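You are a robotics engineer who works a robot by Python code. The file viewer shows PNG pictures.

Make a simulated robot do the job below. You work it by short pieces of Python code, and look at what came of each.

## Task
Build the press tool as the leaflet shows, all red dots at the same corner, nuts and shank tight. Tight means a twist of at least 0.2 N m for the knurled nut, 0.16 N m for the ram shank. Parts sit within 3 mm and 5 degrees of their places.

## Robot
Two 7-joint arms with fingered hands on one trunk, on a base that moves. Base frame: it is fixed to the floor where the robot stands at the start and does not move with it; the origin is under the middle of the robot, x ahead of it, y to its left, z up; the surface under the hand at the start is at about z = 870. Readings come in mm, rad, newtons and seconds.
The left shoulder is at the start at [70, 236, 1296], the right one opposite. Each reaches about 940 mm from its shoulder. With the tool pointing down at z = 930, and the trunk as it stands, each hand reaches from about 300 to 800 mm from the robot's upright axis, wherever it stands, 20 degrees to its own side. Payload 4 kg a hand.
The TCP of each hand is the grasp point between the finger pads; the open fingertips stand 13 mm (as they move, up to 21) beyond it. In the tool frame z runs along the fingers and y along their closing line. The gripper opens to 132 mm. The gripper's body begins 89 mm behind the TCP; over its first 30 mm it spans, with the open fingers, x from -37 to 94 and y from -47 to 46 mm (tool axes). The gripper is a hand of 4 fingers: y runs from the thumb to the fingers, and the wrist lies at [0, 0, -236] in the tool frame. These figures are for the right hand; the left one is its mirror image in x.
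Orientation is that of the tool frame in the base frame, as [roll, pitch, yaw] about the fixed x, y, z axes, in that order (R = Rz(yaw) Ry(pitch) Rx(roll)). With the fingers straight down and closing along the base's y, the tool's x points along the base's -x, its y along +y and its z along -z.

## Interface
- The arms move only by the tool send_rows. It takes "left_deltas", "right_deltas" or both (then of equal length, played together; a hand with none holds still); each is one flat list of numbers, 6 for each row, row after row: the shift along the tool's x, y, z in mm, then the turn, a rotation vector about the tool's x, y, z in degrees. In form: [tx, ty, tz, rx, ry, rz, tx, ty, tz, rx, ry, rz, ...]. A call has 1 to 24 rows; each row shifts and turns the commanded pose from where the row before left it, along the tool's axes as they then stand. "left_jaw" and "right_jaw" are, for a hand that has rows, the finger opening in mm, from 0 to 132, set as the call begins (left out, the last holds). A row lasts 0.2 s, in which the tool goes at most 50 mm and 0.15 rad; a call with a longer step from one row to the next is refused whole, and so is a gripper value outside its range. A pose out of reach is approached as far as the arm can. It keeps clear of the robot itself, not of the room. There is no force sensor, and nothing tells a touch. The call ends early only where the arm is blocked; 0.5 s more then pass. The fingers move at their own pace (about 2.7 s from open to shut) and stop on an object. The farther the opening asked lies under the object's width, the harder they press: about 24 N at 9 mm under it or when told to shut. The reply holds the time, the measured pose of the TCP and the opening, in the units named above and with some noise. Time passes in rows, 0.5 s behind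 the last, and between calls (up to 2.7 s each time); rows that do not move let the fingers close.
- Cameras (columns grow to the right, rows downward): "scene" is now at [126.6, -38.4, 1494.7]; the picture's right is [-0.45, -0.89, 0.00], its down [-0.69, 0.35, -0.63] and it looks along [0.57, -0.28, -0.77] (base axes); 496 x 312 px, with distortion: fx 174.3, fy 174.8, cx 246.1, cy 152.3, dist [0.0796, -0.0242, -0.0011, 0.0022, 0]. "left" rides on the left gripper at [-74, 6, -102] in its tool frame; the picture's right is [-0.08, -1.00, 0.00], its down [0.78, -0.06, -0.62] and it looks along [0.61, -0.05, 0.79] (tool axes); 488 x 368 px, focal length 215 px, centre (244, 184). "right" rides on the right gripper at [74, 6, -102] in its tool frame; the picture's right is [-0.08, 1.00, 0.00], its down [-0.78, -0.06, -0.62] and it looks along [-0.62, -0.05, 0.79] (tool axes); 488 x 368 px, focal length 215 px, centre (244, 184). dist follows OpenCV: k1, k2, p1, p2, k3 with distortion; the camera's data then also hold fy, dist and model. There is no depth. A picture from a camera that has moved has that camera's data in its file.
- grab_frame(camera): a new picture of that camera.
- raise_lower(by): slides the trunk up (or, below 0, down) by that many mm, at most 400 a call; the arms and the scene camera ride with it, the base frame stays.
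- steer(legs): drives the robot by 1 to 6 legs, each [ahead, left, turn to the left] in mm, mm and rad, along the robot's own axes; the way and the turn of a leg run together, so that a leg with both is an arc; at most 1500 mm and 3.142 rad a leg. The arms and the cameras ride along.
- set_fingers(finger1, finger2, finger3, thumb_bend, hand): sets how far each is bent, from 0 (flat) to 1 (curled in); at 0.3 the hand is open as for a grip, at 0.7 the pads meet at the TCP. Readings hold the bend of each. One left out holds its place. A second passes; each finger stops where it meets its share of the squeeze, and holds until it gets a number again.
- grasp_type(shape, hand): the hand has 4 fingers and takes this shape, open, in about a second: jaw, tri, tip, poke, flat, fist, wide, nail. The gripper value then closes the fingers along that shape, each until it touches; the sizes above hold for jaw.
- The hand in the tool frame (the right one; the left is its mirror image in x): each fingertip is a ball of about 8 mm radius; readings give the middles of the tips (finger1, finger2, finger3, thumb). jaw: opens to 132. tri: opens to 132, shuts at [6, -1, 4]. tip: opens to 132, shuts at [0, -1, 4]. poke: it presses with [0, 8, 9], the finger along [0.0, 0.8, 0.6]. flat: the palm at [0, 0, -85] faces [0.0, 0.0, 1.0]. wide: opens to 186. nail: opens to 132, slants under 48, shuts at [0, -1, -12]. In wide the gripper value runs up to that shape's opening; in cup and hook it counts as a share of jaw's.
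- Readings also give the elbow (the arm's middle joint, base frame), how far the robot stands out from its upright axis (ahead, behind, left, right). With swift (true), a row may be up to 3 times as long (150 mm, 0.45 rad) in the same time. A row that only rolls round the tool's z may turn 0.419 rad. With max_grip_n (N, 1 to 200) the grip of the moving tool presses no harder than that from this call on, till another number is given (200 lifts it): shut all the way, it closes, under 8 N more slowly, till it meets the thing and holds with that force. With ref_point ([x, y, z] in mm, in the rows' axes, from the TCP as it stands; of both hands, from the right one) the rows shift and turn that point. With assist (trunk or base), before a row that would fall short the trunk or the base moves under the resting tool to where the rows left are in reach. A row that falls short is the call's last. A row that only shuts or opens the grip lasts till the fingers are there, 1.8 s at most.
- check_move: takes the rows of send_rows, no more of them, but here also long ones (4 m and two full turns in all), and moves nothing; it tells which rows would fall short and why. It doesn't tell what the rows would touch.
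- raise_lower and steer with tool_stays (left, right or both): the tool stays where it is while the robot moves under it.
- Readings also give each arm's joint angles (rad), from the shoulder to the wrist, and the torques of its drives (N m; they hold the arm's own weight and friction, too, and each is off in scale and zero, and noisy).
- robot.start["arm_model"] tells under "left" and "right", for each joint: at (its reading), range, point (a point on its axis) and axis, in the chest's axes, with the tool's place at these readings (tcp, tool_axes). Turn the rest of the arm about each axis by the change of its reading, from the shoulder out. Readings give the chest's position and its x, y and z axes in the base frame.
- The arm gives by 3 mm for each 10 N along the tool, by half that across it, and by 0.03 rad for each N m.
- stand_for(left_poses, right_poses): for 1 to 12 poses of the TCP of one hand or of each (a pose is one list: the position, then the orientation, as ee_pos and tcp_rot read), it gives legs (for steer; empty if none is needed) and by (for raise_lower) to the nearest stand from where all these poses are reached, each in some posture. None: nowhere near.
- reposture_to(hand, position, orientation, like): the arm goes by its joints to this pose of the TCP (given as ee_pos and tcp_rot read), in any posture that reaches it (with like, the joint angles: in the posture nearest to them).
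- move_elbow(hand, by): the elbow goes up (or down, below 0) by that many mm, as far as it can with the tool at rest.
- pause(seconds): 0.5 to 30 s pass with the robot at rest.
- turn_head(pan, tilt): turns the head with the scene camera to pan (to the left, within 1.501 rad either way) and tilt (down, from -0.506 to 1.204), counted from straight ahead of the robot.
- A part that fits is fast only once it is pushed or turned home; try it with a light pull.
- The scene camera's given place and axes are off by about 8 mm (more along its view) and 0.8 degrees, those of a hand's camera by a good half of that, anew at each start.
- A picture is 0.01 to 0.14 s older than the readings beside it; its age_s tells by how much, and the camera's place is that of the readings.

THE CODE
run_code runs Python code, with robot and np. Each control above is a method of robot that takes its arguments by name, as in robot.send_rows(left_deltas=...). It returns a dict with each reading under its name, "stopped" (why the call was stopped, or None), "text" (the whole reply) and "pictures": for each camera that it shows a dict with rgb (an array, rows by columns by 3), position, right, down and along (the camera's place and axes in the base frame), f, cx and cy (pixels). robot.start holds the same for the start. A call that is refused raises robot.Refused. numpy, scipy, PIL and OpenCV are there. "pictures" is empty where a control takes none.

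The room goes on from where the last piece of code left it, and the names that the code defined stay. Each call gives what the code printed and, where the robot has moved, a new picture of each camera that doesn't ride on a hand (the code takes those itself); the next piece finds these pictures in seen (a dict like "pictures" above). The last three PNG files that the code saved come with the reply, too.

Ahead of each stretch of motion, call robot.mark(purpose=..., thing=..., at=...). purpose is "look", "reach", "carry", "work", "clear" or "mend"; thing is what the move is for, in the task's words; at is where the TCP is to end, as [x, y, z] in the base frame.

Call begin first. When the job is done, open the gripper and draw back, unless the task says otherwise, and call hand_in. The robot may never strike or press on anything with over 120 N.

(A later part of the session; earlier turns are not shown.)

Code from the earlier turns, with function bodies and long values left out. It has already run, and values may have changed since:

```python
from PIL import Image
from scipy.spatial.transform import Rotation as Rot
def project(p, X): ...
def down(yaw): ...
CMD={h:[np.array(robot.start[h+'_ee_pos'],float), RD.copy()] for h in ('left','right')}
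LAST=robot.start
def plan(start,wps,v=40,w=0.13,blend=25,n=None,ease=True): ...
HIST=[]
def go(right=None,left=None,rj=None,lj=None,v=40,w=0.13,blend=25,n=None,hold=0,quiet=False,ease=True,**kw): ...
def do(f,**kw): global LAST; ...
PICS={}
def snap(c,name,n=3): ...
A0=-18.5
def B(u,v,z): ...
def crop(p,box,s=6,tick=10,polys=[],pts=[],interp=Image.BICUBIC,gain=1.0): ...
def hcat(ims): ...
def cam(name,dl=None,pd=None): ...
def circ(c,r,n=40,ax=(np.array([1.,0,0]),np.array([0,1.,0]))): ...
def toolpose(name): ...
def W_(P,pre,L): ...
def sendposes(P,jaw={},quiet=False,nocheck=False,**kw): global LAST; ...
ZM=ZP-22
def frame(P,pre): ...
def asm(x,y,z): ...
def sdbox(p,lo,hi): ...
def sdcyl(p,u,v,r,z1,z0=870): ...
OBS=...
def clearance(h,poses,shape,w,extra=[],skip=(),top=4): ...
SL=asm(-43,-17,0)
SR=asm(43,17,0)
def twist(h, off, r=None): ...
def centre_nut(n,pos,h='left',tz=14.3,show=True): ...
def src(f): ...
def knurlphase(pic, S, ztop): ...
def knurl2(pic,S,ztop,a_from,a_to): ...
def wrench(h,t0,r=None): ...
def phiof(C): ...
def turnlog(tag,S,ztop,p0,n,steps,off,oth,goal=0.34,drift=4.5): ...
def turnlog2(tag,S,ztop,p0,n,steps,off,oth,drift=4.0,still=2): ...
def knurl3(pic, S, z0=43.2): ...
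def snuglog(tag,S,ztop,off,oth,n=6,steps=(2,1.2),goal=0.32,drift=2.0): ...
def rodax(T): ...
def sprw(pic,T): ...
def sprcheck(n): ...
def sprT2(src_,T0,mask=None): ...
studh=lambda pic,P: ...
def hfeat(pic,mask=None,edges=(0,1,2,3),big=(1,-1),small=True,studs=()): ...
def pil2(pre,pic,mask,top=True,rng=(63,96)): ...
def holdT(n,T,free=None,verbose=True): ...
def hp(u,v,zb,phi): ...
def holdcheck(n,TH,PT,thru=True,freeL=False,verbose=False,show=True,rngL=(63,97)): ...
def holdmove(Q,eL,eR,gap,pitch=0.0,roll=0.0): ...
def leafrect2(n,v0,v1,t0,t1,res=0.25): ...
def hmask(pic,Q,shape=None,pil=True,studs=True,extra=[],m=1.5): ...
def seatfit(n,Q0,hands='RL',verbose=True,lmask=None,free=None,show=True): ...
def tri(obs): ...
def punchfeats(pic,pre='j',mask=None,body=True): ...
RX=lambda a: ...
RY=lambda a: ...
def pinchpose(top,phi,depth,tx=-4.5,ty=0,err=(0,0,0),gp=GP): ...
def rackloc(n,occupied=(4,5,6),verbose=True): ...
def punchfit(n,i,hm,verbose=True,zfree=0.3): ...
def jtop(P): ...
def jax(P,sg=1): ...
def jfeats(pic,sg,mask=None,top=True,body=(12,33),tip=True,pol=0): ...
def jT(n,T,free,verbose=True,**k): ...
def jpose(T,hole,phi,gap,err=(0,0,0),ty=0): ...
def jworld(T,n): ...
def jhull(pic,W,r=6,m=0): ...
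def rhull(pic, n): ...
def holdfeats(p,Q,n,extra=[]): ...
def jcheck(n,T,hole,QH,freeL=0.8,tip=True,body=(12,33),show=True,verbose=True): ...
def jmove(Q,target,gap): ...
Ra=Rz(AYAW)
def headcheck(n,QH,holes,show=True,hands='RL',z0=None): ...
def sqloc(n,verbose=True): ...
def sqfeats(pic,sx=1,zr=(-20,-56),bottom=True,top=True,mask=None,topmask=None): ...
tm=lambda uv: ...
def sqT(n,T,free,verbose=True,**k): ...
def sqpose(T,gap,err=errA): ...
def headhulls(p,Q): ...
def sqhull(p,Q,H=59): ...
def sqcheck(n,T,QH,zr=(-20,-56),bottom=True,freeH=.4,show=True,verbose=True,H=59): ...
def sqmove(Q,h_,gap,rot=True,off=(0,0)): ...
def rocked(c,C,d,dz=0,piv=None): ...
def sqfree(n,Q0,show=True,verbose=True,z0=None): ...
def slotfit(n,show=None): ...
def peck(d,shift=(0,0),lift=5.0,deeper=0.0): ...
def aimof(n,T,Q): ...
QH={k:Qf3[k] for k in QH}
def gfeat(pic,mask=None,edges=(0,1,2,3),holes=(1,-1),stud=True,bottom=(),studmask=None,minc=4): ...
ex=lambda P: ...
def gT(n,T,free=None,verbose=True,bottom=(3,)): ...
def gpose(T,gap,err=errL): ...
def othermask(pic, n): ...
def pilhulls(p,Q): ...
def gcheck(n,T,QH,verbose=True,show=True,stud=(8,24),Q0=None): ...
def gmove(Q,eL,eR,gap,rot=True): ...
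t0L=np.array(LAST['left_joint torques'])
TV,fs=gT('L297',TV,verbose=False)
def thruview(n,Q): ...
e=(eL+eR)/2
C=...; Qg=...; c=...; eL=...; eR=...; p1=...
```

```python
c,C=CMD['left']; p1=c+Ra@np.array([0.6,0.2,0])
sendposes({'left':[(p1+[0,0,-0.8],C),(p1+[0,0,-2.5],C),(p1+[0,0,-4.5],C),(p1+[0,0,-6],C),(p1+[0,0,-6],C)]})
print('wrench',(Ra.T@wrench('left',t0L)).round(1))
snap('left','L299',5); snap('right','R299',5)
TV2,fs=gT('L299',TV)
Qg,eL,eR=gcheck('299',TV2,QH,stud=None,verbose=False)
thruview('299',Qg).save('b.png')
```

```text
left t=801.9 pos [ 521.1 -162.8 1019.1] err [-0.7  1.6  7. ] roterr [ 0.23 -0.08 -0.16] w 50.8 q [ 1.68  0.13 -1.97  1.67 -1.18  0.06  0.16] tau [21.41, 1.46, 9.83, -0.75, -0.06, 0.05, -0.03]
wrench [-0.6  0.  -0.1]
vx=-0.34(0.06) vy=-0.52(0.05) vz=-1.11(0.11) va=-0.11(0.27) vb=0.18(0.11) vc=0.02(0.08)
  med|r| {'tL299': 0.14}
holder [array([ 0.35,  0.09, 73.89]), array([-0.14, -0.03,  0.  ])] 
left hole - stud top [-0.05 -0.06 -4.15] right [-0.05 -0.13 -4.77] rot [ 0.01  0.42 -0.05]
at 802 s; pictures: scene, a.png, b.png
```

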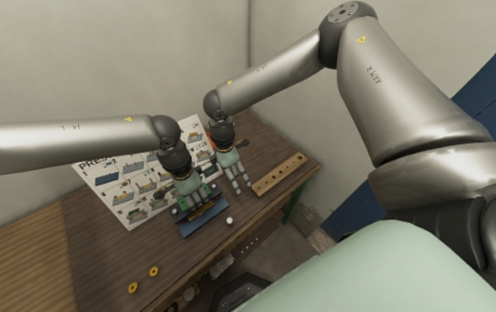

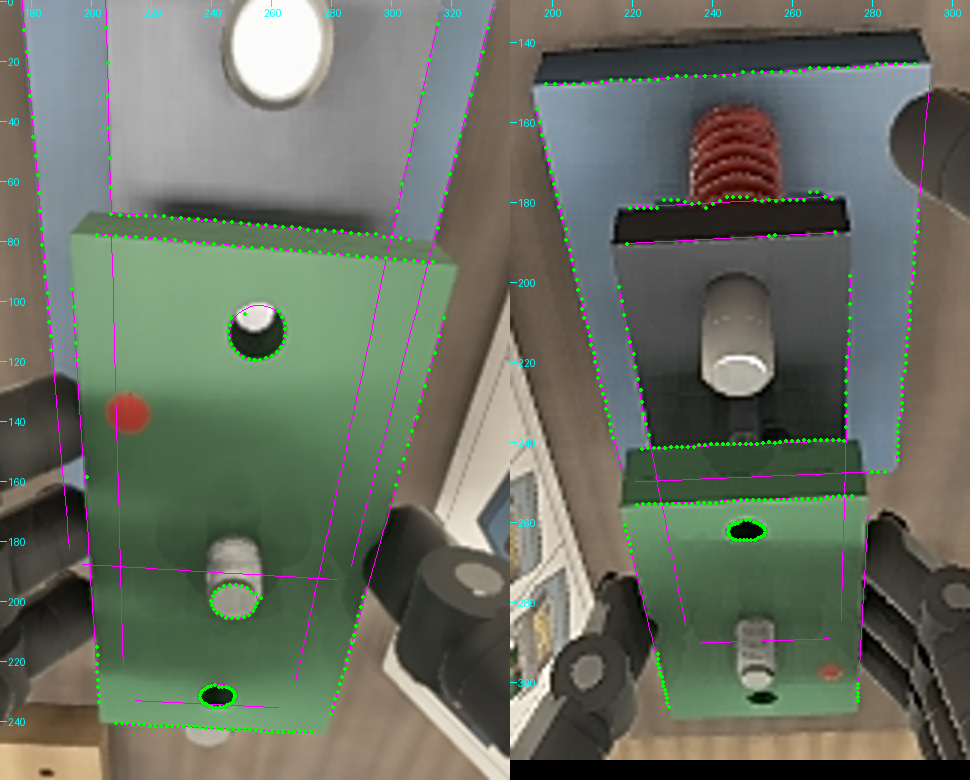

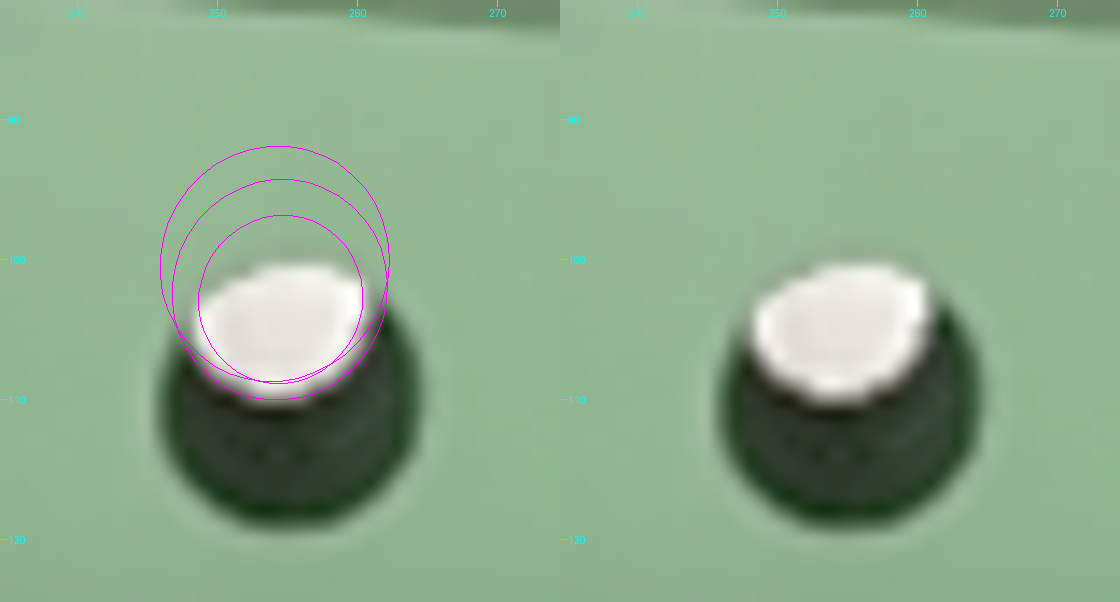

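```python
c,C=CMD['left']; C2=Rot.from_rotvec(Ra@np.radians([0,-0.3,0])).as_matrix()@C
go(left=[(c+[0,0,-16],C2)],v=4,quiet=True)
w=wrench('left',t0L); print('wrench',(Ra.T@w).round(1))
if np.linalg.norm(w)<5:
    go(left=[(c+[0,0,-27.8],C2)],v=3)
    print('wrench',(Ra.T@wrench('left',t0L)).round(1))
snap('left','L300',5); snap('right','R300',5)
TV2,fs=gT('L300',TV2)
Qg,eL,eR=gcheck('300',TV2,QH,stud=None,verbose=False)
```

```text
wrench [ 0.8 -0.   0.3]
left t=804.5 pos [ 522.6 -163.3  992.2] err [0.8 1.1 7.9] roterr [-0.24  0.08 -0.1 ] w 50.8 q [ 1.63  0.13 -2.    1.65 -1.14  0.02  0.13] tau [20.22, 0.67, 8.41, -1.42, 0.24, -0.12, 0.02]
wrench [ 1.   1.4 -5.6]
vx=-0.12(0.07) vy=-0.66(0.07) vz=-0.90(0.14) va=-0.09(0.30) vb=0.42(0.14) vc=0.03(0.10)
  med|r| {'tL300': 0.25}
holder [array([ 0.32,  0.26, 74.07]), array([-0.08, -0.  , -0.02])] 
left hole - stud top [ -0.49   0.36 -31.16] right [ -0.5    0.42 -30.43] rot [-0.07 -0.48  0.04]
at 805 s; pictures: scene, a.png
```

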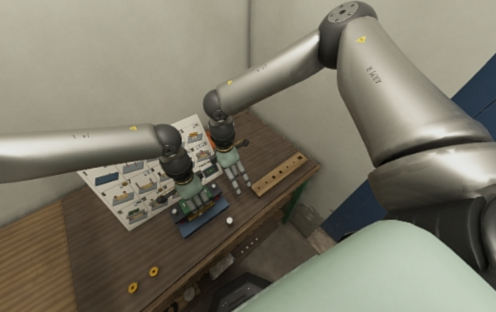

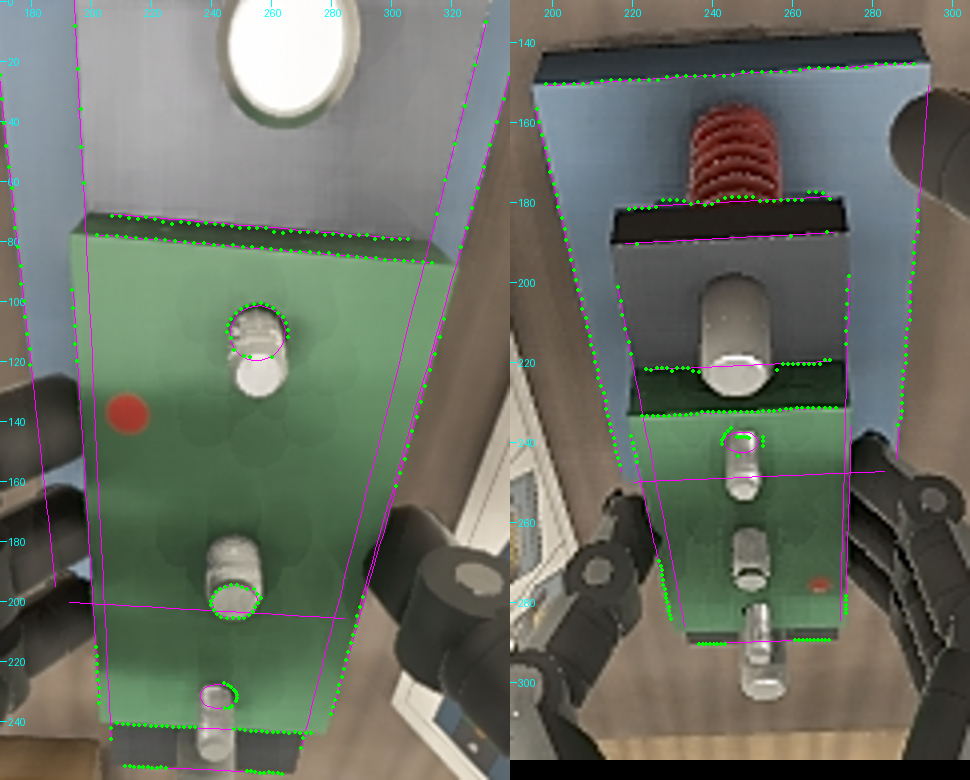

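```python
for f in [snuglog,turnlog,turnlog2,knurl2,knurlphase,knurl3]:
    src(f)
for r in HIST:
    if r.get('left_shape')=='tip' and r['time_s']<560 and r['left_gripper_width']<34:
        ft=np.array(r['left_fingertips']); print(round(r['time_s'],1),round(r['left_ee_pos'][2],1),r['left_gripper_width'],ft[1],ft[3],ft[0],r['left_joint torques'][6],round(r['left_joint angles'][6],2),r['left_bend'])
```

```text
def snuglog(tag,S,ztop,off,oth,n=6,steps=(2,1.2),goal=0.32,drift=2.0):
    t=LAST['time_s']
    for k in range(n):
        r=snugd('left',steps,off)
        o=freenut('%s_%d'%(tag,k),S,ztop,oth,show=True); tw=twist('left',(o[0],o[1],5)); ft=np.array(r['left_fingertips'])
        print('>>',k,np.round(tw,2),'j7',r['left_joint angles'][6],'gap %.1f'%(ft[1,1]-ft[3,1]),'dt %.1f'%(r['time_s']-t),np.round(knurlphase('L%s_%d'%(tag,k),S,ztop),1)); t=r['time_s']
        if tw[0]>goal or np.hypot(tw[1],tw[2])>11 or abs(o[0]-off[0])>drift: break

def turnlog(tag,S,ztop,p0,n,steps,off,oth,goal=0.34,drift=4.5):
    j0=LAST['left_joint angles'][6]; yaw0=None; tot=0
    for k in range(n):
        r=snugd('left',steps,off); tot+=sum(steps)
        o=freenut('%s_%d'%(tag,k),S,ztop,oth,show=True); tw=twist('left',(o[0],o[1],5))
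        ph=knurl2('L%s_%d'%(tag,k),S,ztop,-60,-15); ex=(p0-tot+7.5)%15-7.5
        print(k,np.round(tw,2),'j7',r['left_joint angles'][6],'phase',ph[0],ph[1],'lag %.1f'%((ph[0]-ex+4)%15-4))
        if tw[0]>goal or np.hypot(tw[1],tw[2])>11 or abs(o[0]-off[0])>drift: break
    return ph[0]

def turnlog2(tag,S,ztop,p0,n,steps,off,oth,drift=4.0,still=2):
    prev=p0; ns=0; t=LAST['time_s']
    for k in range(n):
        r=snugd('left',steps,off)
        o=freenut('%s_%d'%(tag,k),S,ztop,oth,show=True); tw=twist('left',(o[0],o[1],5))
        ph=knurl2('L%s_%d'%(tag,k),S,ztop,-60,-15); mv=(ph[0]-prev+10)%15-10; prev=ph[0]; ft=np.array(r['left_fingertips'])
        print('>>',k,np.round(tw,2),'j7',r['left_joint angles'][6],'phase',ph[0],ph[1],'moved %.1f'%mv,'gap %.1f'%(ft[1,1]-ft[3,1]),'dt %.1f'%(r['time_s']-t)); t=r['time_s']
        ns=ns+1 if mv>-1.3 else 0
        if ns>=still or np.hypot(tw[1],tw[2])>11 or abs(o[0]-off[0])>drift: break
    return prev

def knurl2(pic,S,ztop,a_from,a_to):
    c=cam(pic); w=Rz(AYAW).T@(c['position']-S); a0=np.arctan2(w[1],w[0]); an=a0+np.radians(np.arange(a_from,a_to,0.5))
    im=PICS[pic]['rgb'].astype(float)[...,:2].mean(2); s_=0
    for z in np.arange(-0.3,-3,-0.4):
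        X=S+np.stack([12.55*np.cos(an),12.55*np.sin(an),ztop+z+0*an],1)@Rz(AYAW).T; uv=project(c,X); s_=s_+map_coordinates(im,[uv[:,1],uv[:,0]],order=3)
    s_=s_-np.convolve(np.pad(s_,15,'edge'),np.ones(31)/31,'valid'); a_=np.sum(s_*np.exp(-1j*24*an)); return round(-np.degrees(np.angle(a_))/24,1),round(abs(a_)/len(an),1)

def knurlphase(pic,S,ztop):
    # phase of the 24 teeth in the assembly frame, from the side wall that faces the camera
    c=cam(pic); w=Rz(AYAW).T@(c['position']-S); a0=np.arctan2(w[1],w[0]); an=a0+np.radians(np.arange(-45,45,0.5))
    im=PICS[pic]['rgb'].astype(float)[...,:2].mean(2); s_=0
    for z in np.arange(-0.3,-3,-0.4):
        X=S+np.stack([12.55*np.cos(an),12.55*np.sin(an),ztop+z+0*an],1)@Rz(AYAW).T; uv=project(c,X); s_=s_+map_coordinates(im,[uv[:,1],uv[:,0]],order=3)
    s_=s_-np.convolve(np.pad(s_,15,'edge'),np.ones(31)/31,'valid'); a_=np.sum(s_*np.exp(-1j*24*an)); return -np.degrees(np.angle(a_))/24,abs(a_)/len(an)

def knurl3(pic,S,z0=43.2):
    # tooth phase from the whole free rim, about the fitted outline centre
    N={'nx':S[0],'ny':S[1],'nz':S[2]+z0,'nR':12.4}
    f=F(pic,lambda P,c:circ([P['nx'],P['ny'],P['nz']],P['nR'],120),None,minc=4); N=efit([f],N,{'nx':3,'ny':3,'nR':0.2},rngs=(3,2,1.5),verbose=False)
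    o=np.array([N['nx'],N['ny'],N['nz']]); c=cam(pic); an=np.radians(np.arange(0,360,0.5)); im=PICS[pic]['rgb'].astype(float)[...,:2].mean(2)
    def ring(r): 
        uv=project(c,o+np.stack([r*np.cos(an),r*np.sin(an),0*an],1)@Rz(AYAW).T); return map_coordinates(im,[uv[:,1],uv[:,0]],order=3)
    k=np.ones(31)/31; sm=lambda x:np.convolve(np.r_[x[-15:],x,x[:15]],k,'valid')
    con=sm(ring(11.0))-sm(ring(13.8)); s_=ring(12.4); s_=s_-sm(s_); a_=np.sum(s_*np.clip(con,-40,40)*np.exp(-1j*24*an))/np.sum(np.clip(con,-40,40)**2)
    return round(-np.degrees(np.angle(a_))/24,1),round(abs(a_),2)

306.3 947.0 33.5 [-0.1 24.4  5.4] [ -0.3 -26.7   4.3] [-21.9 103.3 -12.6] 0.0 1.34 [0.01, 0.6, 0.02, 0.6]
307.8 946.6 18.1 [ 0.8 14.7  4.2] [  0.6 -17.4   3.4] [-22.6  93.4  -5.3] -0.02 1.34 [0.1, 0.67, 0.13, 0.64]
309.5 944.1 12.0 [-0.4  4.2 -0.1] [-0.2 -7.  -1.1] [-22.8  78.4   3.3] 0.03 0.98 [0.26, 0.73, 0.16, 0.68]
at 805 s; pictures: none, as the robot has not moved
```

```python
def logrows(t0,t1,step=1):
    k=0
    for r in HIST:
        if t0<r['time_s']<t1:
            k+=1
            if k%step: continue
            ft=np.array(r['left_fingertips']); R=Rot.from_euler('xyz',r['left_tcp_rot']).as_matrix()
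            print('%.1f'%r['time_s'],r['left_shape'],'asm',(Ra.T@(np.array(r['left_ee_pos'])-asm(0,0,0))).round(1),'w',r['left_gripper_width'],'f',ft[1][1:],'t',ft[3][1:],'o',ft[0][1:],'tilt %.0f'%np.degrees(np.arcsin(-R[2,1])),'j7 %.2f'%r['left_joint angles'][6],'tw %.2f'%twist('left',(0,0,5),r)[0])
print([ (round(r['time_s']),r['left_shape']) for i,r in enumerate(HIST) if i and r['left_shape']!=HIST[i-1]['left_shape']])
logrows(225,312)
```

```text
[(141, 'nail'), (196, 'jaw'), (205, 'nail'), (225, 'jaw'), (303, 'tip'), (312, 'tri'), (324, 'jaw'), (399, 'tri'), (414, 'fingers'), (427, 'tri'), (440, 'jaw'), (558, 'tip'), (788, 'jaw')]
225.4 jaw asm [-31.4   0.7  77.9] w 130.7 f [71.9  5.9] t [-72.2   4.1] o [75.8  5.3] tilt -0 j7 0.42 tw -0.04
229.0 jaw asm [-369.1  254.8   16.5] w 36.8 f [25.5  5.7] t [-27.5   3.9] o [26.   4.9] tilt -0 j7 0.65 tw 0.08
230.0 jaw asm [-366.6  254.2   -6.7] w 32.3 f [24.1  5.5] t [-26.4   4.2] o [25.2  5.3] tilt -0 j7 0.70 tw 0.01
231.7 jaw asm [-366.3  254.5   -6.5] w 19.0 f [20.1  5.6] t [-15.4   2.2] o [12.6  2.9] tilt -0 j7 0.70 tw 0.02
232.9 jaw asm [-367.4  255.5   21.4] w 17.0 f [19.1  5.7] t [-17.4   3.9] o [14.5  4.3] tilt -0 j7 0.64 tw -0.05
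236.4 jaw asm [-44.  -17.8  63.5] w 17.4 f [19.1  5.7] t [-17.6   3.1] o [14.5  4.3] tilt 0 j7 2.78 tw -0.08
237.7 jaw asm [-43.7 -19.   56. ] w 17.3 f [19.1  5.7] t [-18.2   3.3] o [15.5  4.9] tilt -0 j7 2.78 tw 0.00
241.2 jaw asm [-43.1 -18.5  53.9] w 17.3 f [19.1  5.7] t [-18.2   3.3] o [14.   4.3] tilt 0 j7 -2.80 tw -0.03
245.9 jaw asm [-43.3 -18.9  53.8] w 32.4 f [25.2  4.9] t [-26.1   4.1] o [24.1  4.9] tilt 0 j7 2.77 tw -0.01
246.6 jaw asm [-44.8 -18.   50.6] w 32.4 f [25.2  4.9] t [-26.1   4.1] o [24.1  4.9] tilt 0 j7 2.76 tw 0.04
250.9 jaw asm [-42.9 -19.5  46.4] w 17.6 f [19.3  6.6] t [-17.5   3.2] o [14.4  5.2] tilt 0 j7 -2.82 tw -0.03
255.6 jaw asm [-44.3 -18.3  47.4] w 32.1 f [25.2  5.7] t [-25.9   3.9] o [25.1  5. ] tilt 0 j7 2.75 tw 0.02
260.2 jaw asm [-42.1 -18.1  47.1] w 16.4 f [17.5  6.1] t [-18.4   3.1] o [12.   3.6] tilt 0 j7 -2.82 tw 0.03
264.9 jaw asm [-41.8 -18.6  47.6] w 33.9 f [23.8  4.5] t [-27.6   2.7] o [23.9  5.9] tilt 0 j7 2.76 tw -0.02
269.1 jaw asm [-42.6 -20.4  47.5] w 17.0 f [18.4  6.1] t [-16.8   2.8] o [12.3  3.3] tilt 0 j7 -2.82 tw 0.05
273.8 jaw asm [-42.8 -18.2  47.4] w 33.5 f [24.4  4.7] t [-25.7   3.1] o [25.4  5.5] tilt -0 j7 2.75 tw 0.07
278.4 jaw asm [-41.7 -18.5  47.1] w 15.8 f [18.6  4.6] t [-17.3   3.1] o [13.   3.1] tilt 0 j7 -2.81 tw -0.05
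283.1 jaw asm [-42.7 -17.5  47.4] w 31.8 f [24.9  5.7] t [-25.8   3.5] o [24.9  5.1] tilt 0 j7 2.75 tw 0.03
286.1 jaw asm [-42.5 -15.9  46.8] w 16.0 f [19.6  6.1] t [-17.2   2.9] o [11.   3.1] tilt -0 j7 -0.22 tw 0.06
288.1 jaw asm [-42.  -18.4  48.3] w 14.7 f [19.6  6.1] t [-17.2   2.9] o [11.   3.1] tilt 0 j7 -2.82 tw 0.07
292.6 jaw asm [-43.6 -17.2  45.3] w 33.2 f [25.1  5.2] t [-26.8   4.3] o [23.4  5.1] tilt 0 j7 2.25 tw 0.00
295.1 jaw asm [-45.4 -17.1  46.5] w 15.2 f [19.9  6.3] t [-16.3   3.3] o [11.4  2.3] tilt -0 j7 0.51 tw 0.11
296.7 jaw asm [-42.6 -14.4  46. ] w 15.8 f [18.8  5.9] t [-16.3   3.3] o [9.8 2.8] tilt 0 j7 -1.14 tw 0.15
297.2 jaw asm [-42.7 -14.6  46.1] w 15.6 f [17.9  5.7] t [-16.3   3.3] o [9.8 2.8] tilt 0 j7 -1.14 tw 0.07
297.7 jaw asm [-42.7 -14.6  46.1] w 15.7 f [17.9  5.7] t [-16.3   3.3] o [11.5  2.8] tilt 0 j7 -1.14 tw 0.05
298.2 jaw asm [-42.7 -14.6  46.1] w 15.7 f [17.9  5.7] t [-16.3   3.3] o [11.5  2.8] tilt 0 j7 -1.14 tw 0.11
299.3 jaw asm [-40.9 -13.   45.8] w 15.6 f [17.9  5.7] t [-16.3   3.3] o [11.5  2.8] tilt 0 j7 -1.27 tw 0.11
299.8 jaw asm [-41.  -12.9  45.8] w 15.6 f [17.9  5.7] t [-16.3   3.3] o [11.5  2.8] tilt 0 j7 -1.27 tw 0.12
301.8 jaw asm [-42.4 -17.1  60.8] w 37.2 f [27.2  6.1] t [-28.6   2.9] o [26.1  4.9] tilt 0 j7 -1.24 tw -0.05
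302.7 tip asm [-42.7 -16.9  60.6] w 131.8 f [72.8  5.8] t [-73.    4.6] o [97.9 -8.3] tilt 0 j7 -1.24 tw 0.01
305.4 tip asm [-41.7 -17.4  51.4] w 34.3 f [24.4  5.4] t [-26.7   4.3] o [100.7 -11. ] tilt -0 j7 1.43 tw 0.08
306.3 tip asm [-43.7 -19.4  43.2] w 33.5 f [24.4  5.4] t [-26.7   4.3] o [103.3 -12.6] tilt -3 j7 1.34 tw 0.06
307.8 tip asm [-43.6 -19.4  42.8] w 18.1 f [14.7  4.2] t [-17.4   3.4] o [93.4 -5.3] tilt -3 j7 1.34 tw 0.08
309.5 tip asm [-52.3 -26.4  40.3] w 12.0 f [ 4.2 -0.1] t [-7.  -1.1] o [78.4  3.3] tilt -3 j7 0.98 tw 0.03
311.3 tip asm [-43.3 -18.6  58. ] w 35.4 f [26.1  4. ] t [-27.7   3.8] o [102.  -12.6] tilt -3 j7 1.01 tw -0.01
at 805 s; pictures: none, as the robot has not moved
```

```python
logrows(440,470); print('...'); logrows(540,580)
```

```text
442.2 jaw asm [42.5 17.1 45.6] w 38.1 f [24.4  4.4] t [-31.3   3.6] o [23.4  4.7] tilt -2 j7 1.03 tw 0.06
442.8 jaw asm [43.  18.3 44.4] w 34.5 f [24.9  4.6] t [-27.5   2.8] o [23.4  4.7] tilt -2 j7 1.02 tw 0.00
444.1 jaw asm [42.  17.9 43.9] w 13.6 f [21.   6.2] t [-17.6   3.9] o [9.8 5. ] tilt -2 j7 1.02 tw -0.02
445.5 jaw asm [41.3 19.  44. ] w 5.9 f [17.6  5.3] t [-10.5   1.2] o [-4.8  0.1] tilt -1 j7 0.94 tw -0.05
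446.7 jaw asm [39.5 21.4 45.7] w 2.6 f [19.  6.] t [-8.4  1.9] o [-5.8  1.2] tilt -1 j7 0.84 tw 0.09
448.0 jaw asm [40.4 22.3 44.6] w 2.7 f [20.3  7.2] t [-8.4  1.2] o [-5.8  1.2] tilt -1 j7 0.73 tw 0.08
448.8 jaw asm [42.1 23.2 45.1] w 2.1 f [20.3  7.2] t [-8.4  1.2] o [-7.5  0.9] tilt -1 j7 0.63 tw 0.08
450.0 jaw asm [42.9 23.8 45.4] w 2.5 f [20.3  7.2] t [-8.4  0.1] o [-7.5  1.2] tilt -1 j7 0.52 tw 0.01
451.0 jaw asm [41.8 21.1 52.9] w 0.8 f [17.   5.5] t [-6.1  1.5] o [-6.7  0.3] tilt -1 j7 0.54 tw 0.07
453.5 jaw asm [44.2 18.4 43. ] w 33.4 f [25.2  4.4] t [-26.6   3.7] o [24.4  4.4] tilt -3 j7 0.51 tw 0.03
455.8 jaw asm [42.6 18.5 44.1] w 13.3 f [17.   4.7] t [-12.4   1.9] o [8.9 3.9] tilt -3 j7 0.51 tw -0.04
457.4 jaw asm [41.2 16.9 43.8] w 11.0 f [15.7  6.8] t [-15.3   3.5] o [11.7  3.8] tilt -3 j7 0.44 tw -0.03
458.3 jaw asm [41.6 16.6 43.4] w 12.0 f [15.7  6.8] t [-15.9   2.9] o [12.6  5.3] tilt -2 j7 0.37 tw 0.00
459.2 jaw asm [41.5 16.6 43.4] w 11.9 f [15.7  6.8] t [-15.4   4.3] o [12.1  5.2] tilt -3 j7 0.30 tw 0.10
460.3 jaw asm [41.8 18.  45.5] w 11.8 f [17.4  5.6] t [-15.1   2.6] o [12.1  5.2] tilt -3 j7 0.25 tw 0.06
461.5 jaw asm [42.  17.7 45.5] w 13.0 f [16.   6.5] t [-15.1   2.6] o [10.8  3.3] tilt -2 j7 0.07 tw 0.07
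462.9 jaw asm [43.8 18.  44.8] w 10.9 f [17.1  6.3] t [-15.1   2.6] o [10.8  3.3] tilt -3 j7 -0.12 tw 0.04
464.1 jaw asm [43.6 17.4 44.8] w 11.4 f [16.  6.] t [-15.1   2.6] o [10.8  3.3] tilt -2 j7 -0.30 tw 0.01
465.2 jaw asm [44.7 18.5 44.1] w 11.8 f [16.5  5.5] t [-15.1   2.6] o [10.8  3.3] tilt -2 j7 -0.48 tw 0.03
466.3 jaw asm [45.  16.6 43.7] w 11.7 f [15.7  6.8] t [-13.9   3.6] o [10.8  3.3] tilt -3 j7 -0.66 tw 0.07
467.6 jaw asm [44.7 17.5 44.5] w 12.1 f [17.3  5.7] t [-14.7   2.5] o [12.4  3.7] tilt -3 j7 -0.84 tw 0.05
469.0 jaw asm [46.1 16.8 44.6] w 12.2 f [17.3  5.7] t [-14.7   2.5] o [12.4  3.7] tilt -3 j7 -1.01 tw 0.11
...
544.3 jaw asm [47.7 16.6 44.9] w 34.8 f [25.6  4.9] t [-26.9   3.8] o [25.7  5.4] tilt -7 j7 -1.13 tw -0.04
547.0 jaw asm [50.8 17.8 43.8] w 8.1 f [21.5  6.3] t [-12.4   2.7] o [-1.9  0.8] tilt -7 j7 -1.13 tw -0.01
547.7 jaw asm [50.7 17.4 43.8] w 8.1 f [22.6  4.7] t [-12.4   2.7] o [-1.9  0.8] tilt -7 j7 -1.18 tw 0.12
548.2 jaw asm [50.8 17.2 43.8] w 8.1 f [22.6  4.7] t [-12.4   2.7] o [-1.9  0.8] tilt -7 j7 -1.23 tw 0.09
548.9 jaw asm [49.1 16.5 43.7] w 8.1 f [22.7  5.7] t [-12.4   2.7] o [-1.9  0.8] tilt -7 j7 -1.28 tw 0.21
549.6 jaw asm [49.2 16.  43.7] w 8.2 f [22.7  5.7] t [-12.4   2.7] o [-1.9  0.8] tilt -7 j7 -1.33 tw 0.21
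550.3 jaw asm [49.4 16.8 43.9] w 8.2 f [22.7  5.7] t [-12.4   2.7] o [-1.9  0.8] tilt -7 j7 -1.39 tw 0.04
551.1 jaw asm [50.2 17.7 43.2] w 7.8 f [22.7  5.7] t [-12.4   2.7] o [-1.9  0.8] tilt -7 j7 -1.44 tw 0.15
552.2 jaw asm [51.  17.1 42.7] w 6.2 f [22.7  5.7] t [-10.9   2.5] o [-5.5 -0.6] tilt -7 j7 -1.44 tw 0.05
552.8 jaw asm [51.4 16.7 42.5] w 6.1 f [23.4  6.3] t [-10.9   2.5] o [-5.5 -0.6] tilt -7 j7 -1.49 tw 0.12
553.5 jaw asm [52.1 15.9 43.7] w 6.1 f [23.4  6.3] t [-10.9   2.5] o [-5.5 -0.6] tilt -7 j7 -1.54 tw 0.21
554.2 jaw asm [51.1 14.9 43.3] w 6.1 f [23.4  6.3] t [-10.9   2.5] o [-5.5 -0.6] tilt -7 j7 -1.60 tw 0.04
555.0 jaw asm [51.5 13.5 44.4] w 6.0 f [23.4  6.3] t [-10.9   2.5] o [-5.5 -0.6] tilt -7 j7 -1.66 tw -0.01
557.6 jaw asm [44.6 11.6 48.4] w 35.0 f [25.8  4.8] t [-26.5   3. ] o [24.7  5.2] tilt -7 j7 -1.66 tw -0.03
558.5 tip asm [44.3 11.7 48.3] w 131.7 f [73.6  5.7] t [-71.5   4.4] o [95.  -7.4] tilt -7 j7 -1.66 tw -0.04
561.4 tip asm [44.4 14.8 43.2] w 33.4 f [22.5  4.7] t [-24.3   2.8] o [100.1 -10.1] tilt -5 j7 -1.70 tw -0.02
564.3 tip asm [44.1 14.6 43.3] w 19.3 f [17.1  5.9] t [-16.9   3.1] o [77.  4.] tilt -5 j7 -1.70 tw -0.06
565.0 tip asm [44.1 14.8 43.3] w 19.2 f [17.1  5.9] t [-16.9   3.1] o [77.  4.] tilt -5 j7 -1.75 tw 0.09
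565.8 tip asm [45.4 15.8 44.3] w 17.2 f [13.5  4.1] t [-14.3   1.7] o [77.  4.] tilt -5 j7 -1.80 tw 0.02
566.5 tip asm [45.3 15.7 44.3] w 17.3 f [13.5  4.1] t [-14.3   1.7] o [77.  4.] tilt -5 j7 -1.85 tw 0.08
567.1 tip asm [45.2 15.5 44.3] w 16.8 f [13.5  4.1] t [-14.3   1.7] o [77.  4.] tilt -5 j7 -1.90 tw 0.04
567.9 tip asm [45.2 15.5 44.4] w 16.7 f [13.5  4.1] t [-14.3   1.7] o [77.  4.] tilt -5 j7 -1.96 tw 0.18
568.6 tip asm [45.2 15.7 44.5] w 16.7 f [13.5  4.1] t [-14.3   1.7] o [77.  4.] tilt -5 j7 -2.01 tw 0.22
569.2 tip asm [45.2 16.  44.6] w 16.4 f [13.5  4.1] t [-14.3   1.7] o [77.  4.] tilt -5 j7 -2.06 tw 0.24
569.9 tip asm [45.1 15.5 44.3] w 16.2 f [13.5  4.1] t [-14.3   1.7] o [77.  4.] tilt -5 j7 -2.12 tw 0.11
570.6 tip asm [45.  15.6 44.5] w 16.5 f [13.5  4.1] t [-14.3   1.7] o [77.  4.] tilt -5 j7 -2.17 tw 0.22
571.5 tip asm [47.1 16.2 45. ] w 15.0 f [13.6  3.8] t [-12.    1.8] o [77.  4.] tilt -5 j7 -2.23 tw -0.09
573.2 tip asm [44.2 16.5 55.8] w 45.6 f [31.3  4.9] t [-32.3   2.5] o [99.1 -8.7] tilt -5 j7 -2.22 tw 0.02
574.1 tip asm [44.3 16.5 55.7] w 46.0 f [31.3  4.9] t [-32.3   2.5] o [97.5 -8.6] tilt -5 j7 -2.22 tw 0.01
577.5 tip asm [-369.6  140.   101.6] w 46.0 f [31.3  4.9] t [-32.3   2.5] o [102.3 -11.9] tilt -0 j7 -2.31 tw -0.01
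at 805 s; pictures: none, as the robot has not moved
```

```python
logrows(311,362)
```

```text
311.3 tip asm [-43.3 -18.6  58. ] w 35.4 f [26.1  4. ] t [-27.7   3.8] o [102.  -12.6] tilt -3 j7 1.01 tw -0.01
312.2 tri asm [-43.2 -18.7  57.9] w 131.9 f [72.1  6.4] t [-71.2   4.7] o [74.5  4.9] tilt -3 j7 1.01 tw 0.00
314.5 tri asm [-36.9 -12.2  53.6] w 35.2 f [20.5  3.8] t [-29.    2.4] o [20.9  4.1] tilt -2 j7 1.03 tw -0.03
315.9 tri asm [-37.1  -8.7  45.9] w 32.0 f [24.2  4.9] t [-25.9   3.8] o [24.3  5. ] tilt -2 j7 1.00 tw 0.00
317.4 tri asm [-35.6  -8.1  46.1] w 5.1 f [13.6  5.3] t [-12.    3.4] o [11.4  5.5] tilt -2 j7 1.00 tw 0.00
318.5 tri asm [-37.7  -7.9  42.5] w 3.5 f [11.6  4.1] t [-5.8  2. ] o [3.5 3.4] tilt -2 j7 0.95 tw 0.07
319.3 tri asm [-37.4  -8.3  42.9] w 3.0 f [11.6  4.1] t [-7.1  2.3] o [3.5 3.4] tilt -2 j7 0.88 tw 0.17
319.9 tri asm [-36.7  -7.6  44. ] w 3.0 f [11.6  4.1] t [-7.1  2.3] o [2.9 3.8] tilt -2 j7 0.84 tw 0.31
320.5 tri asm [-36.4  -7.8  44.1] w 2.8 f [11.6  4.1] t [-7.1  2.3] o [2.9 3.8] tilt -2 j7 0.80 tw 0.30
321.1 tri asm [-37.1  -9.3  44. ] w 2.8 f [11.6  4.1] t [-7.1  2.3] o [2.9 3.8] tilt -2 j7 0.75 tw 0.38
322.9 tri asm [-35.7 -10.2  63.6] w 36.7 f [27.7  4.8] t [-28.1   3.5] o [26.3  5.1] tilt -2 j7 0.78 tw -0.06
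323.8 jaw asm [-35.8 -10.3  63.6] w 131.8 f [72.2  5.9] t [-71.1   4.7] o [72.7  5.7] tilt -2 j7 0.78 tw -0.05
328.2 jaw asm [-155.7  366.5   17.7] w 36.0 f [25.   5.2] t [-26.7   2.4] o [26.1  4.7] tilt 0 j7 0.94 tw 0.01
329.9 jaw asm [-153.4  365.1   -6. ] w 35.2 f [24.5  4.9] t [-25.7   3.1] o [24.1  4.8] tilt 0 j7 0.94 tw -0.07
331.6 jaw asm [-153.3  365.7   -5.6] w 17.9 f [19.7  6.4] t [-16.5   1.5] o [11.3  4.1] tilt 0 j7 0.94 tw 0.01
332.7 jaw asm [-153.1  364.7   21.1] w 16.4 f [17.9  5. ] t [-20.5   4.4] o [13.5  4.9] tilt 0 j7 0.94 tw 0.07
338.0 jaw asm [43.  16.2 65.7] w 17.6 f [17.8  6.4] t [-19.7   2.9] o [13.5  4.9] tilt 0 j7 2.70 tw -0.02
339.4 jaw asm [46.  14.5 58. ] w 17.3 f [17.8  6.4] t [-19.7   2.9] o [13.5  4.9] tilt 0 j7 2.69 tw -0.09
343.6 jaw asm [44.5 16.9 48.6] w 16.4 f [17.8  6.4] t [-19.3   3.8] o [13.5  4.9] tilt 0 j7 -2.86 tw 0.02
348.2 jaw asm [43.3 14.6 48.2] w 32.6 f [25.1  6.2] t [-25.3   3.3] o [24.2  6.5] tilt 0 j7 2.65 tw 0.03
352.5 jaw asm [43.7 15.4 47.2] w 18.1 f [17.1  5.3] t [-18.7   2.8] o [12.8  4.2] tilt 0 j7 -2.86 tw -0.02
357.2 jaw asm [42.9 16.6 47.8] w 32.4 f [25.5  5.3] t [-25.4   3.7] o [24.1  4.9] tilt 0 j7 2.66 tw 0.01
at 805 s; pictures: none, as the robot has not moved
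```

```python
def logx(t0,t1):
    for r in HIST:
        if t0<r['time_s']<t1:
            ft=np.array(r['left_fingertips']); R=Rot.from_euler('xyz',r['left_tcp_rot']).as_matrix()
            S=SL if r['time_s']<330 else SR
            print('%.1f'%r['time_s'],r['left_shape'],'nut in tool',(R.T@(S+[0,0,43.4]-np.array(r['left_ee_pos']))).round(1),ft.round(1).tolist(),r['left_bend'],'phi %.0f'%phiof(R),np.round(twist('left',(0,0,5),r),2))
logx(315,321.5); print(); logx(398,427); print(); logx(561,572)
tn=[(n,PICS[n]['read']['time_s']) for n in PICS if n[0]=='L' and 'read' in PICS[n]]
print([x for x in tn if 315<x[1]<322 or 561<x[1]<572])
```

```text
315.9 tri nut in tool [-10.1   1.6   2.6] [[-23.2, 24.3, 5.0], [-0.1, 24.2, 4.9], [23.2, 102.4, -13.5], [-0.7, -25.9, 3.8]] [0.61, 0.6, 0.02, 0.61] phi 135 [ 0.   -0.05  0.77]
317.4 tri nut in tool [-11.5   1.    2.8] [[-22.6, 11.4, 5.5], [0.2, 13.6, 5.3], [23.2, 102.4, -13.5], [-1.1, -12.0, 3.4]] [0.68, 0.67, 0.02, 0.69] phi 135 [ 0.   -5.41 -3.74]
318.5 tri nut in tool [-10.    3.2  -0.8] [[-22.6, 3.5, 3.4], [0.0, 11.6, 4.1], [22.5, 87.2, -0.3], [0.0, -5.8, 2.0]] [0.72, 0.69, 0.18, 0.71] phi 132 [ 0.07 -0.33  5.64]
319.3 tri nut in tool [-9.8  3.2 -0.4] [[-22.6, 3.5, 3.4], [0.0, 11.6, 4.1], [22.8, 78.5, 3.9], [-0.2, -7.1, 2.3]] [0.72, 0.68, 0.27, 0.71] phi 129 [ 0.17 -2.24  6.23]
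319.9 tri nut in tool [-10.7   3.7   0.8] [[-22.8, 2.9, 3.8], [0.0, 11.6, 4.1], [22.8, 78.5, 3.9], [-0.2, -7.1, 2.3]] [0.72, 0.68, 0.27, 0.71] phi 127 [ 0.31 -0.26  6.64]
320.5 tri nut in tool [-10.7   3.9   0.9] [[-22.8, 2.9, 3.8], [0.0, 11.6, 4.1], [22.8, 78.5, 3.9], [-0.2, -7.1, 2.3]] [0.72, 0.68, 0.27, 0.71] phi 124 [ 0.3  -1.32  5.36]
321.1 tri nut in tool [-9.   3.6  0.7] [[-22.8, 2.9, 3.8], [0.0, 11.6, 4.1], [22.8, 78.5, 3.9], [-0.2, -7.1, 2.3]] [0.72, 0.68, 0.27, 0.71] phi 121 [ 0.38 -1.36  6.56]

398.5 jaw nut in tool [-9.8  0.9 21.9] [[-22.9, 25.6, 5.2], [-0.2, 25.7, 5.0], [23.9, 25.1, 4.7], [0.3, -27.8, 3.9]] [0.59, 0.59, 0.6, 0.59] phi -25 [ 0.01 -0.07  0.37]
399.4 tri nut in tool [-9.8  0.8 21.7] [[-23.4, 71.4, 6.2], [-0.3, 72.9, 6.2], [23.2, 95.1, -6.6], [0.2, -71.5, 3.9]] [0.31, 0.31, 0.1, 0.33] phi -25 [-0.02  0.01  0.44]
403.2 tri nut in tool [-8.5  0.7 11.5] [[-23.0, 24.2, 4.9], [0.3, 22.7, 4.6], [22.9, 102.7, -12.3], [-0.5, -25.9, 3.3]] [0.6, 0.61, 0.01, 0.6] phi -25 [ 0.01 -0.65  0.31]
404.3 tri nut in tool [-8.8  4.1 -0.3] [[-23.0, 24.2, 4.9], [-0.2, 24.2, 4.5], [22.9, 102.7, -12.3], [-0.5, -25.9, 3.3]] [0.6, 0.6, 0.01, 0.6] phi -25 [-0.05 -0.39 -0.4 ]
405.1 tri nut in tool [-9.1  3.1  0.3] [[-23.2, 16.2, 4.7], [-0.1, 18.2, 5.0], [22.9, 102.7, -12.3], [0.3, -19.4, 3.1]] [0.65, 0.64, 0.01, 0.64] phi -25 [-0.01 -0.74 -1.5 ]
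406.0 tri nut in tool [-7.3  2.7  1.4] [[-22.7, 5.4, 5.1], [0.0, 15.1, 5.8], [23.2, 101.8, -12.2], [0.3, -15.8, 3.3]] [0.71, 0.66, 0.01, 0.66] phi -25 [ 0.01  2.46 -0.77]
407.2 tri nut in tool [-15.9   5.8   1.2] [[-22.5, -13.2, -5.6], [-0.1, 7.1, 4.2], [23.4, 82.8, 2.0], [-0.5, -0.8, -2.8]] [0.8, 0.71, 0.21, 0.74] phi -30 [  0.06 -11.29   5.78]
409.0 tri nut in tool [-16.1   6.   12.3] [[-22.7, -13.1, -4.1], [0.1, 7.8, 4.2], [22.9, 78.4, 4.4], [0.2, 2.3, -2.0]] [0.8, 0.7, 0.26, 0.77] phi -30 [-0.08  0.28  0.74]
411.4 tri nut in tool [-9.7  3.2  8.1] [[-23.3, 23.1, 5.6], [-0.1, 23.9, 5.1], [23.2, 103.1, -12.7], [0.0, -25.9, 3.7]] [0.6, 0.6, 0.0, 0.6] phi -22 [ 0.05 -0.13  0.33]
412.2 tri nut in tool [-10.2   2.7   0.6] [[-23.3, 23.1, 5.6], [-0.1, 23.9, 5.1], [23.2, 103.1, -12.7], [0.0, -25.9, 3.7]] [0.6, 0.6, 0.0, 0.6] phi -22 [ 0.04 -0.08  0.51]
413.5 fingers nut in tool [-9.   3.5  3.1] [[-22.0, 4.8, 3.8], [0.1, 14.6, 6.2], [23.2, 103.1, -12.7], [-0.3, -11.4, 3.9]] [0.71, 0.66, 0.0, 0.7] phi -22 [-0.12  3.32 -0.81]
414.4 fingers nut in tool [-7.3  5.7  2.6] [[-22.6, 3.4, 2.8], [0.6, 17.0, 7.1], [23.2, 103.1, -12.7], [-0.3, -11.4, 3.9]] [0.72, 0.64, 0.0, 0.7] phi -28 [0.04 4.28 1.18]
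415.7 fingers nut in tool [-7.6  5.6  2.8] [[-23.1, 5.1, 3.8], [0.6, 17.0, 7.1], [23.2, 103.1, -12.7], [-0.3, -11.4, 3.9]] [0.72, 0.64, 0.0, 0.69] phi -34 [-0.07  4.44  2.17]
416.8 fingers nut in tool [-6.7  4.2  1.8] [[-23.3, 5.3, 2.4], [0.8, 15.6, 6.3], [23.2, 103.1, -12.7], [0.0, -11.9, 3.8]] [0.72, 0.65, 0.0, 0.69] phi -40 [0.01 4.61 1.95]
417.9 fingers nut in tool [-6.7  4.7  2. ] [[-23.3, 3.9, 2.7], [-0.2, 16.5, 6.9], [23.2, 103.1, -12.7], [-1.1, -10.8, 3.9]] [0.72, 0.64, 0.0, 0.69] phi -46 [-0.07  4.2   1.88]
419.0 fingers nut in tool [-7.8  4.8  2.6] [[-23.3, 3.9, 2.7], [-0.3, 14.3, 5.1], [23.2, 103.1, -12.7], [-1.1, -10.8, 3.9]] [0.72, 0.66, 0.0, 0.7] phi -55 [-0.03  4.83 -1.08]
420.1 fingers nut in tool [-7.5  4.1  2.5] [[-22.9, 2.5, 2.8], [0.0, 15.8, 6.0], [23.2, 103.1, -12.7], [-1.1, -10.8, 3.9]] [0.72, 0.65, 0.0, 0.7] phi -64 [0.03 4.85 0.64]
421.4 fingers nut in tool [-7.3  4.   2.3] [[-22.5, 3.0, 1.5], [0.4, 13.4, 6.0], [23.2, 103.1, -12.7], [0.2, -10.6, 2.4]] [0.73, 0.66, 0.0, 0.69] phi -73 [-0.04  3.34 -2.58]
422.7 fingers nut in tool [-9.2  3.5  3.8] [[-22.5, 4.6, 3.4], [0.4, 13.4, 6.0], [23.2, 103.1, -12.7], [1.0, -9.8, 5.1]] [0.72, 0.66, 0.0, 0.7] phi -83 [-0.16  1.33 -1.5 ]
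423.8 fingers nut in tool [-9.1  4.2  1.5] [[-22.4, 2.8, 2.7], [0.4, 13.4, 6.0], [23.2, 103.1, -12.7], [-0.3, -9.7, 4.0]] [0.72, 0.66, 0.0, 0.7] phi -91 [-0.61  0.77 -2.28]
424.3 fingers nut in tool [-8.3  4.   1.8] [[-22.4, 3.5, 3.0], [0.2, 15.2, 5.9], [23.2, 103.1, -12.7], [-0.3, -10.8, 2.9]] [0.72, 0.65, 0.0, 0.69] phi -91 [ 0.01  3.32 -1.3 ]
425.2 fingers nut in tool [-8.6  3.9  2.2] [[-22.4, 3.5, 3.0], [0.1, 14.8, 7.4], [23.2, 103.1, -12.7], [0.5, -10.4, 4.9]] [0.72, 0.65, 0.0, 0.69] phi -91 [ 0.01  3.59 -1.5 ]
426.7 tri nut in tool [-9.4  5.9  8. ] [[-23.7, 25.4, 5.8], [0.4, 25.5, 4.7], [23.2, 103.1, -12.7], [-0.5, -24.3, 4.4]] [0.59, 0.6, 0.0, 0.61] phi -91 [-0.04  0.33  0.57]

561.4 tip nut in tool [-1.2  2.3  0. ] [[-23.2, 100.1, -10.1], [0.5, 22.5, 4.7], [22.6, 97.5, -7.9], [0.7, -24.3, 2.8]] [0.03, 0.61, 0.04, 0.6] phi -30 [-0.02  0.6   1.37]
564.3 tip nut in tool [-1.5  2.2  0.1] [[-22.9, 77.0, 4.0], [-0.2, 17.1, 5.9], [23.0, 78.6, 4.2], [-0.5, -16.9, 3.1]] [0.27, 0.65, 0.26, 0.65] phi -30 [-0.06 -0.15  0.13]
565.0 tip nut in tool [-1.2  2.2  0.1] [[-22.9, 77.0, 4.0], [-0.2, 17.1, 5.9], [23.0, 78.6, 4.2], [-0.5, -16.9, 3.1]] [0.27, 0.65, 0.27, 0.65] phi -33 [ 0.09 -1.68  0.29]
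565.8 tip nut in tool [0.4 2.6 1.2] [[-22.9, 77.0, 4.0], [0.2, 13.5, 4.1], [23.0, 78.6, 4.2], [-1.4, -14.3, 1.7]] [0.27, 0.67, 0.27, 0.65] phi -37 [ 0.02 -0.38 -0.16]
566.5 tip nut in tool [0.5 2.5 1.2] [[-22.9, 77.0, 4.0], [0.2, 13.5, 4.1], [23.0, 78.6, 4.2], [-1.4, -14.3, 1.7]] [0.27, 0.67, 0.27, 0.66] phi -40 [0.08 0.79 0.04]
567.1 tip nut in tool [0.4 2.6 1.2] [[-22.9, 77.0, 4.0], [0.2, 13.5, 4.1], [23.0, 78.6, 4.2], [-1.4, -14.3, 1.7]] [0.27, 0.67, 0.27, 0.66] phi -43 [ 0.04 -0.12 -1.88]
567.9 tip nut in tool [0.5 2.5 1.3] [[-22.9, 77.0, 4.0], [0.2, 13.5, 4.1], [23.0, 78.6, 4.2], [-1.4, -14.3, 1.7]] [0.27, 0.67, 0.27, 0.66] phi -46 [ 0.18 -1.03 -2.32]
568.6 tip nut in tool [0.8 2.3 1.3] [[-22.9, 77.0, 4.0], [0.2, 13.5, 4.1], [23.0, 78.6, 4.2], [-1.4, -14.3, 1.7]] [0.27, 0.67, 0.27, 0.66] phi -49 [ 0.22 -2.44 -0.22]
569.2 tip nut in tool [1.1 2.  1.4] [[-22.9, 77.0, 4.0], [0.2, 13.5, 4.1], [23.0, 78.6, 4.2], [-1.4, -14.3, 1.7]] [0.27, 0.67, 0.27, 0.66] phi -52 [ 0.24 -1.18  1.32]
569.9 tip nut in tool [0.9 2.3 1.1] [[-22.9, 77.0, 4.0], [0.2, 13.5, 4.1], [23.0, 78.6, 4.2], [-1.4, -14.3, 1.7]] [0.27, 0.67, 0.27, 0.66] phi -56 [ 0.11 -1.53 -0.19]
570.6 tip nut in tool [1.  2.1 1.3] [[-22.9, 77.0, 4.0], [0.2, 13.5, 4.1], [23.0, 78.6, 4.2], [-1.4, -14.3, 1.7]] [0.27, 0.67, 0.27, 0.66] phi -59 [ 0.22 -2.02 -0.52]
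571.5 tip nut in tool [3.3 2.5 1.9] [[-22.9, 77.0, 4.0], [0.1, 13.6, 3.8], [23.0, 78.6, 4.2], [0.3, -12.0, 1.8]] [0.27, 0.67, 0.27, 0.66] phi -62 [-0.09  5.33  1.7 ]
[('L114', 317.4), ('L115', 320.5), ('L195', 561.4), ('L196', 564.3), ('L197_0', 565.0), ('L197_1', 565.8), ('L197_2', 566.5), ('L197_3', 567.1), ('L197_4', 567.9), ('L197_5', 568.6), ('L198_0', 569.2), ('L198_1', 569.9), ('L198_2', 570.6), ('L198_3', 571.5)]
at 805 s; pictures: none, as the robot has not moved
```

```python
def vcat(ims):
    W=max(i.width for i in ims); H=sum(i.height for i in ims); o=Image.new('RGB',(W,H)); y=0
    for i in ims: o.paste(i,(0,y)); y+=i.height
    return o
bx=(185,135,305,225)
vcat([hcat([crop(PICS[n],bx,4,gain=1.5) for n in('L195','L196','L197_1')]),hcat([crop(PICS[n],bx,4,gain=1.5) for n in('L198_0','L114','L115')])]).save('a.png')
for n in('L195','L196','L197_1','L198_0','L114','L115'):
    p,R=toolpose(n); S=SR if len(n)>4 or int(n[1:4])>150 else SL; print(n,(R.T@(S+[0,0,43.4]-p)).round(1))
```

```text
L195 [ 0.   0.9 -0.9]
L196 [-0.3  0.9 -0.7]
L197_1 [ 0.2  0.9 -0.2]
L198_0 [ 0.3  0.6 -0.2]
L114 [-10.9   2.5   1.5]
L115 [-10.1   4.1  -0.9]
at 805 s; pictures: a.png
```

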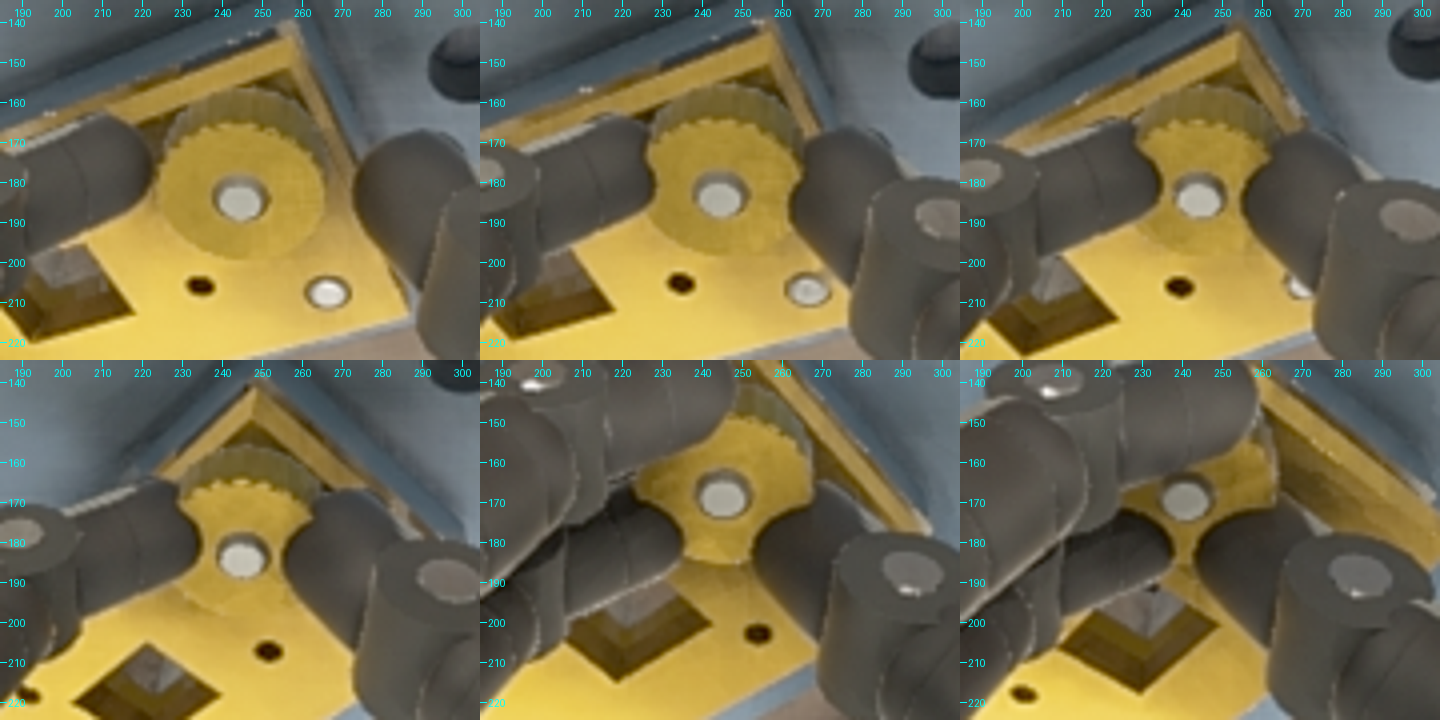

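```python
OBS['greenP']=lambda p:sdbox(p,(547-28.2,12-55.3,977.7),(547+28.2,12+55.3,993.0))
OBS['cstud']=lambda p:sdcyl(p,547,12,5,1007.2)
for k in('headB','headF','headS'): OBS.pop(k,None)
n1=B(458.7,228.8,ZM); errN=np.array([1.0,2.8,6.5])
robot.mark(purpose='clear',thing='green top plate',at=[float(x) for x in asm(-20,0,135)])
do(robot.grasp_type,shape='tip',hand='left')
c,C=CMD['left']; Rn=down(A0+125)
hovN=(n1+[0,0,14.3+16]-errN,Rn)
wps=[(c+[0,0,48],C),(B(510,150,1025),down(A0+110)),(hovN[0]+[0,0,35],Rn),hovN]
poses=plan(CMD['left'],wps,v=35,blend=22); poses+=[hovN]
for w_ in(130,80,36): clearance('left',[(p+errN,R) for p,R in (poses[:4] if w_==130 else poses[2:8] if w_==80 else poses[6:])],'tip',w_,top=3)
robot.mark(purpose='reach',thing='knurled nut',at=[float(x) for x in n1+[0,0,14.3]])
sendposes({'left':poses},{'left':36})
snap('right','R301',6)
d,res_,cnt=centre_nut('301',n1); print(d,res_,cnt,LAST['left_gripper_width'])
crop(PICS['R301'],(195,165,300,310),6,gain=1.3).save('b.png')
```

```text
clr greenP 37 at row 0 part [0, 73, 5]
   clr holder 42 at row 0 part [0, 73, 5]
   clr pilL 45 at row 3 part [0, -74, 4]
   clr pilL 25 at row 1 part [0, -49, 4]
   clr greenP 32 at row 0 part [0, -49, 4]
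   clr hstudL 33 at row 0 part [0, -49, 4]
   clr nut1 9 at row 5 part [0, -27, 4]
   clr nut2 33 at row 5 part [0, -27, 4]
   clr holder 64 at row 0 part [0, 26, 5]
left t=808.5 pos [507.7  70.6 912.9] err [1.1 2.  7.3] roterr [-0.    0.21  0.22] w 34.8 q [ 1.45  0.71 -2.16  2.13 -1.02 -0.42  0.57] tau [14.64, 1.15, 6.6, 3.66, 0.14, 0.02, 0.02]
nx=508.12(0.10) ny=73.45(0.19) nz=896.16(0.31)
  med|r| {'L301': 0.14}
nut in tool [-2.1  -0.14 16.75] tool z 31.150458968470275
[ -0.47   2.07 -16.85] 0.13953885879644096 90 34.8
at 809 s; pictures: scene, a.png, b.png
```

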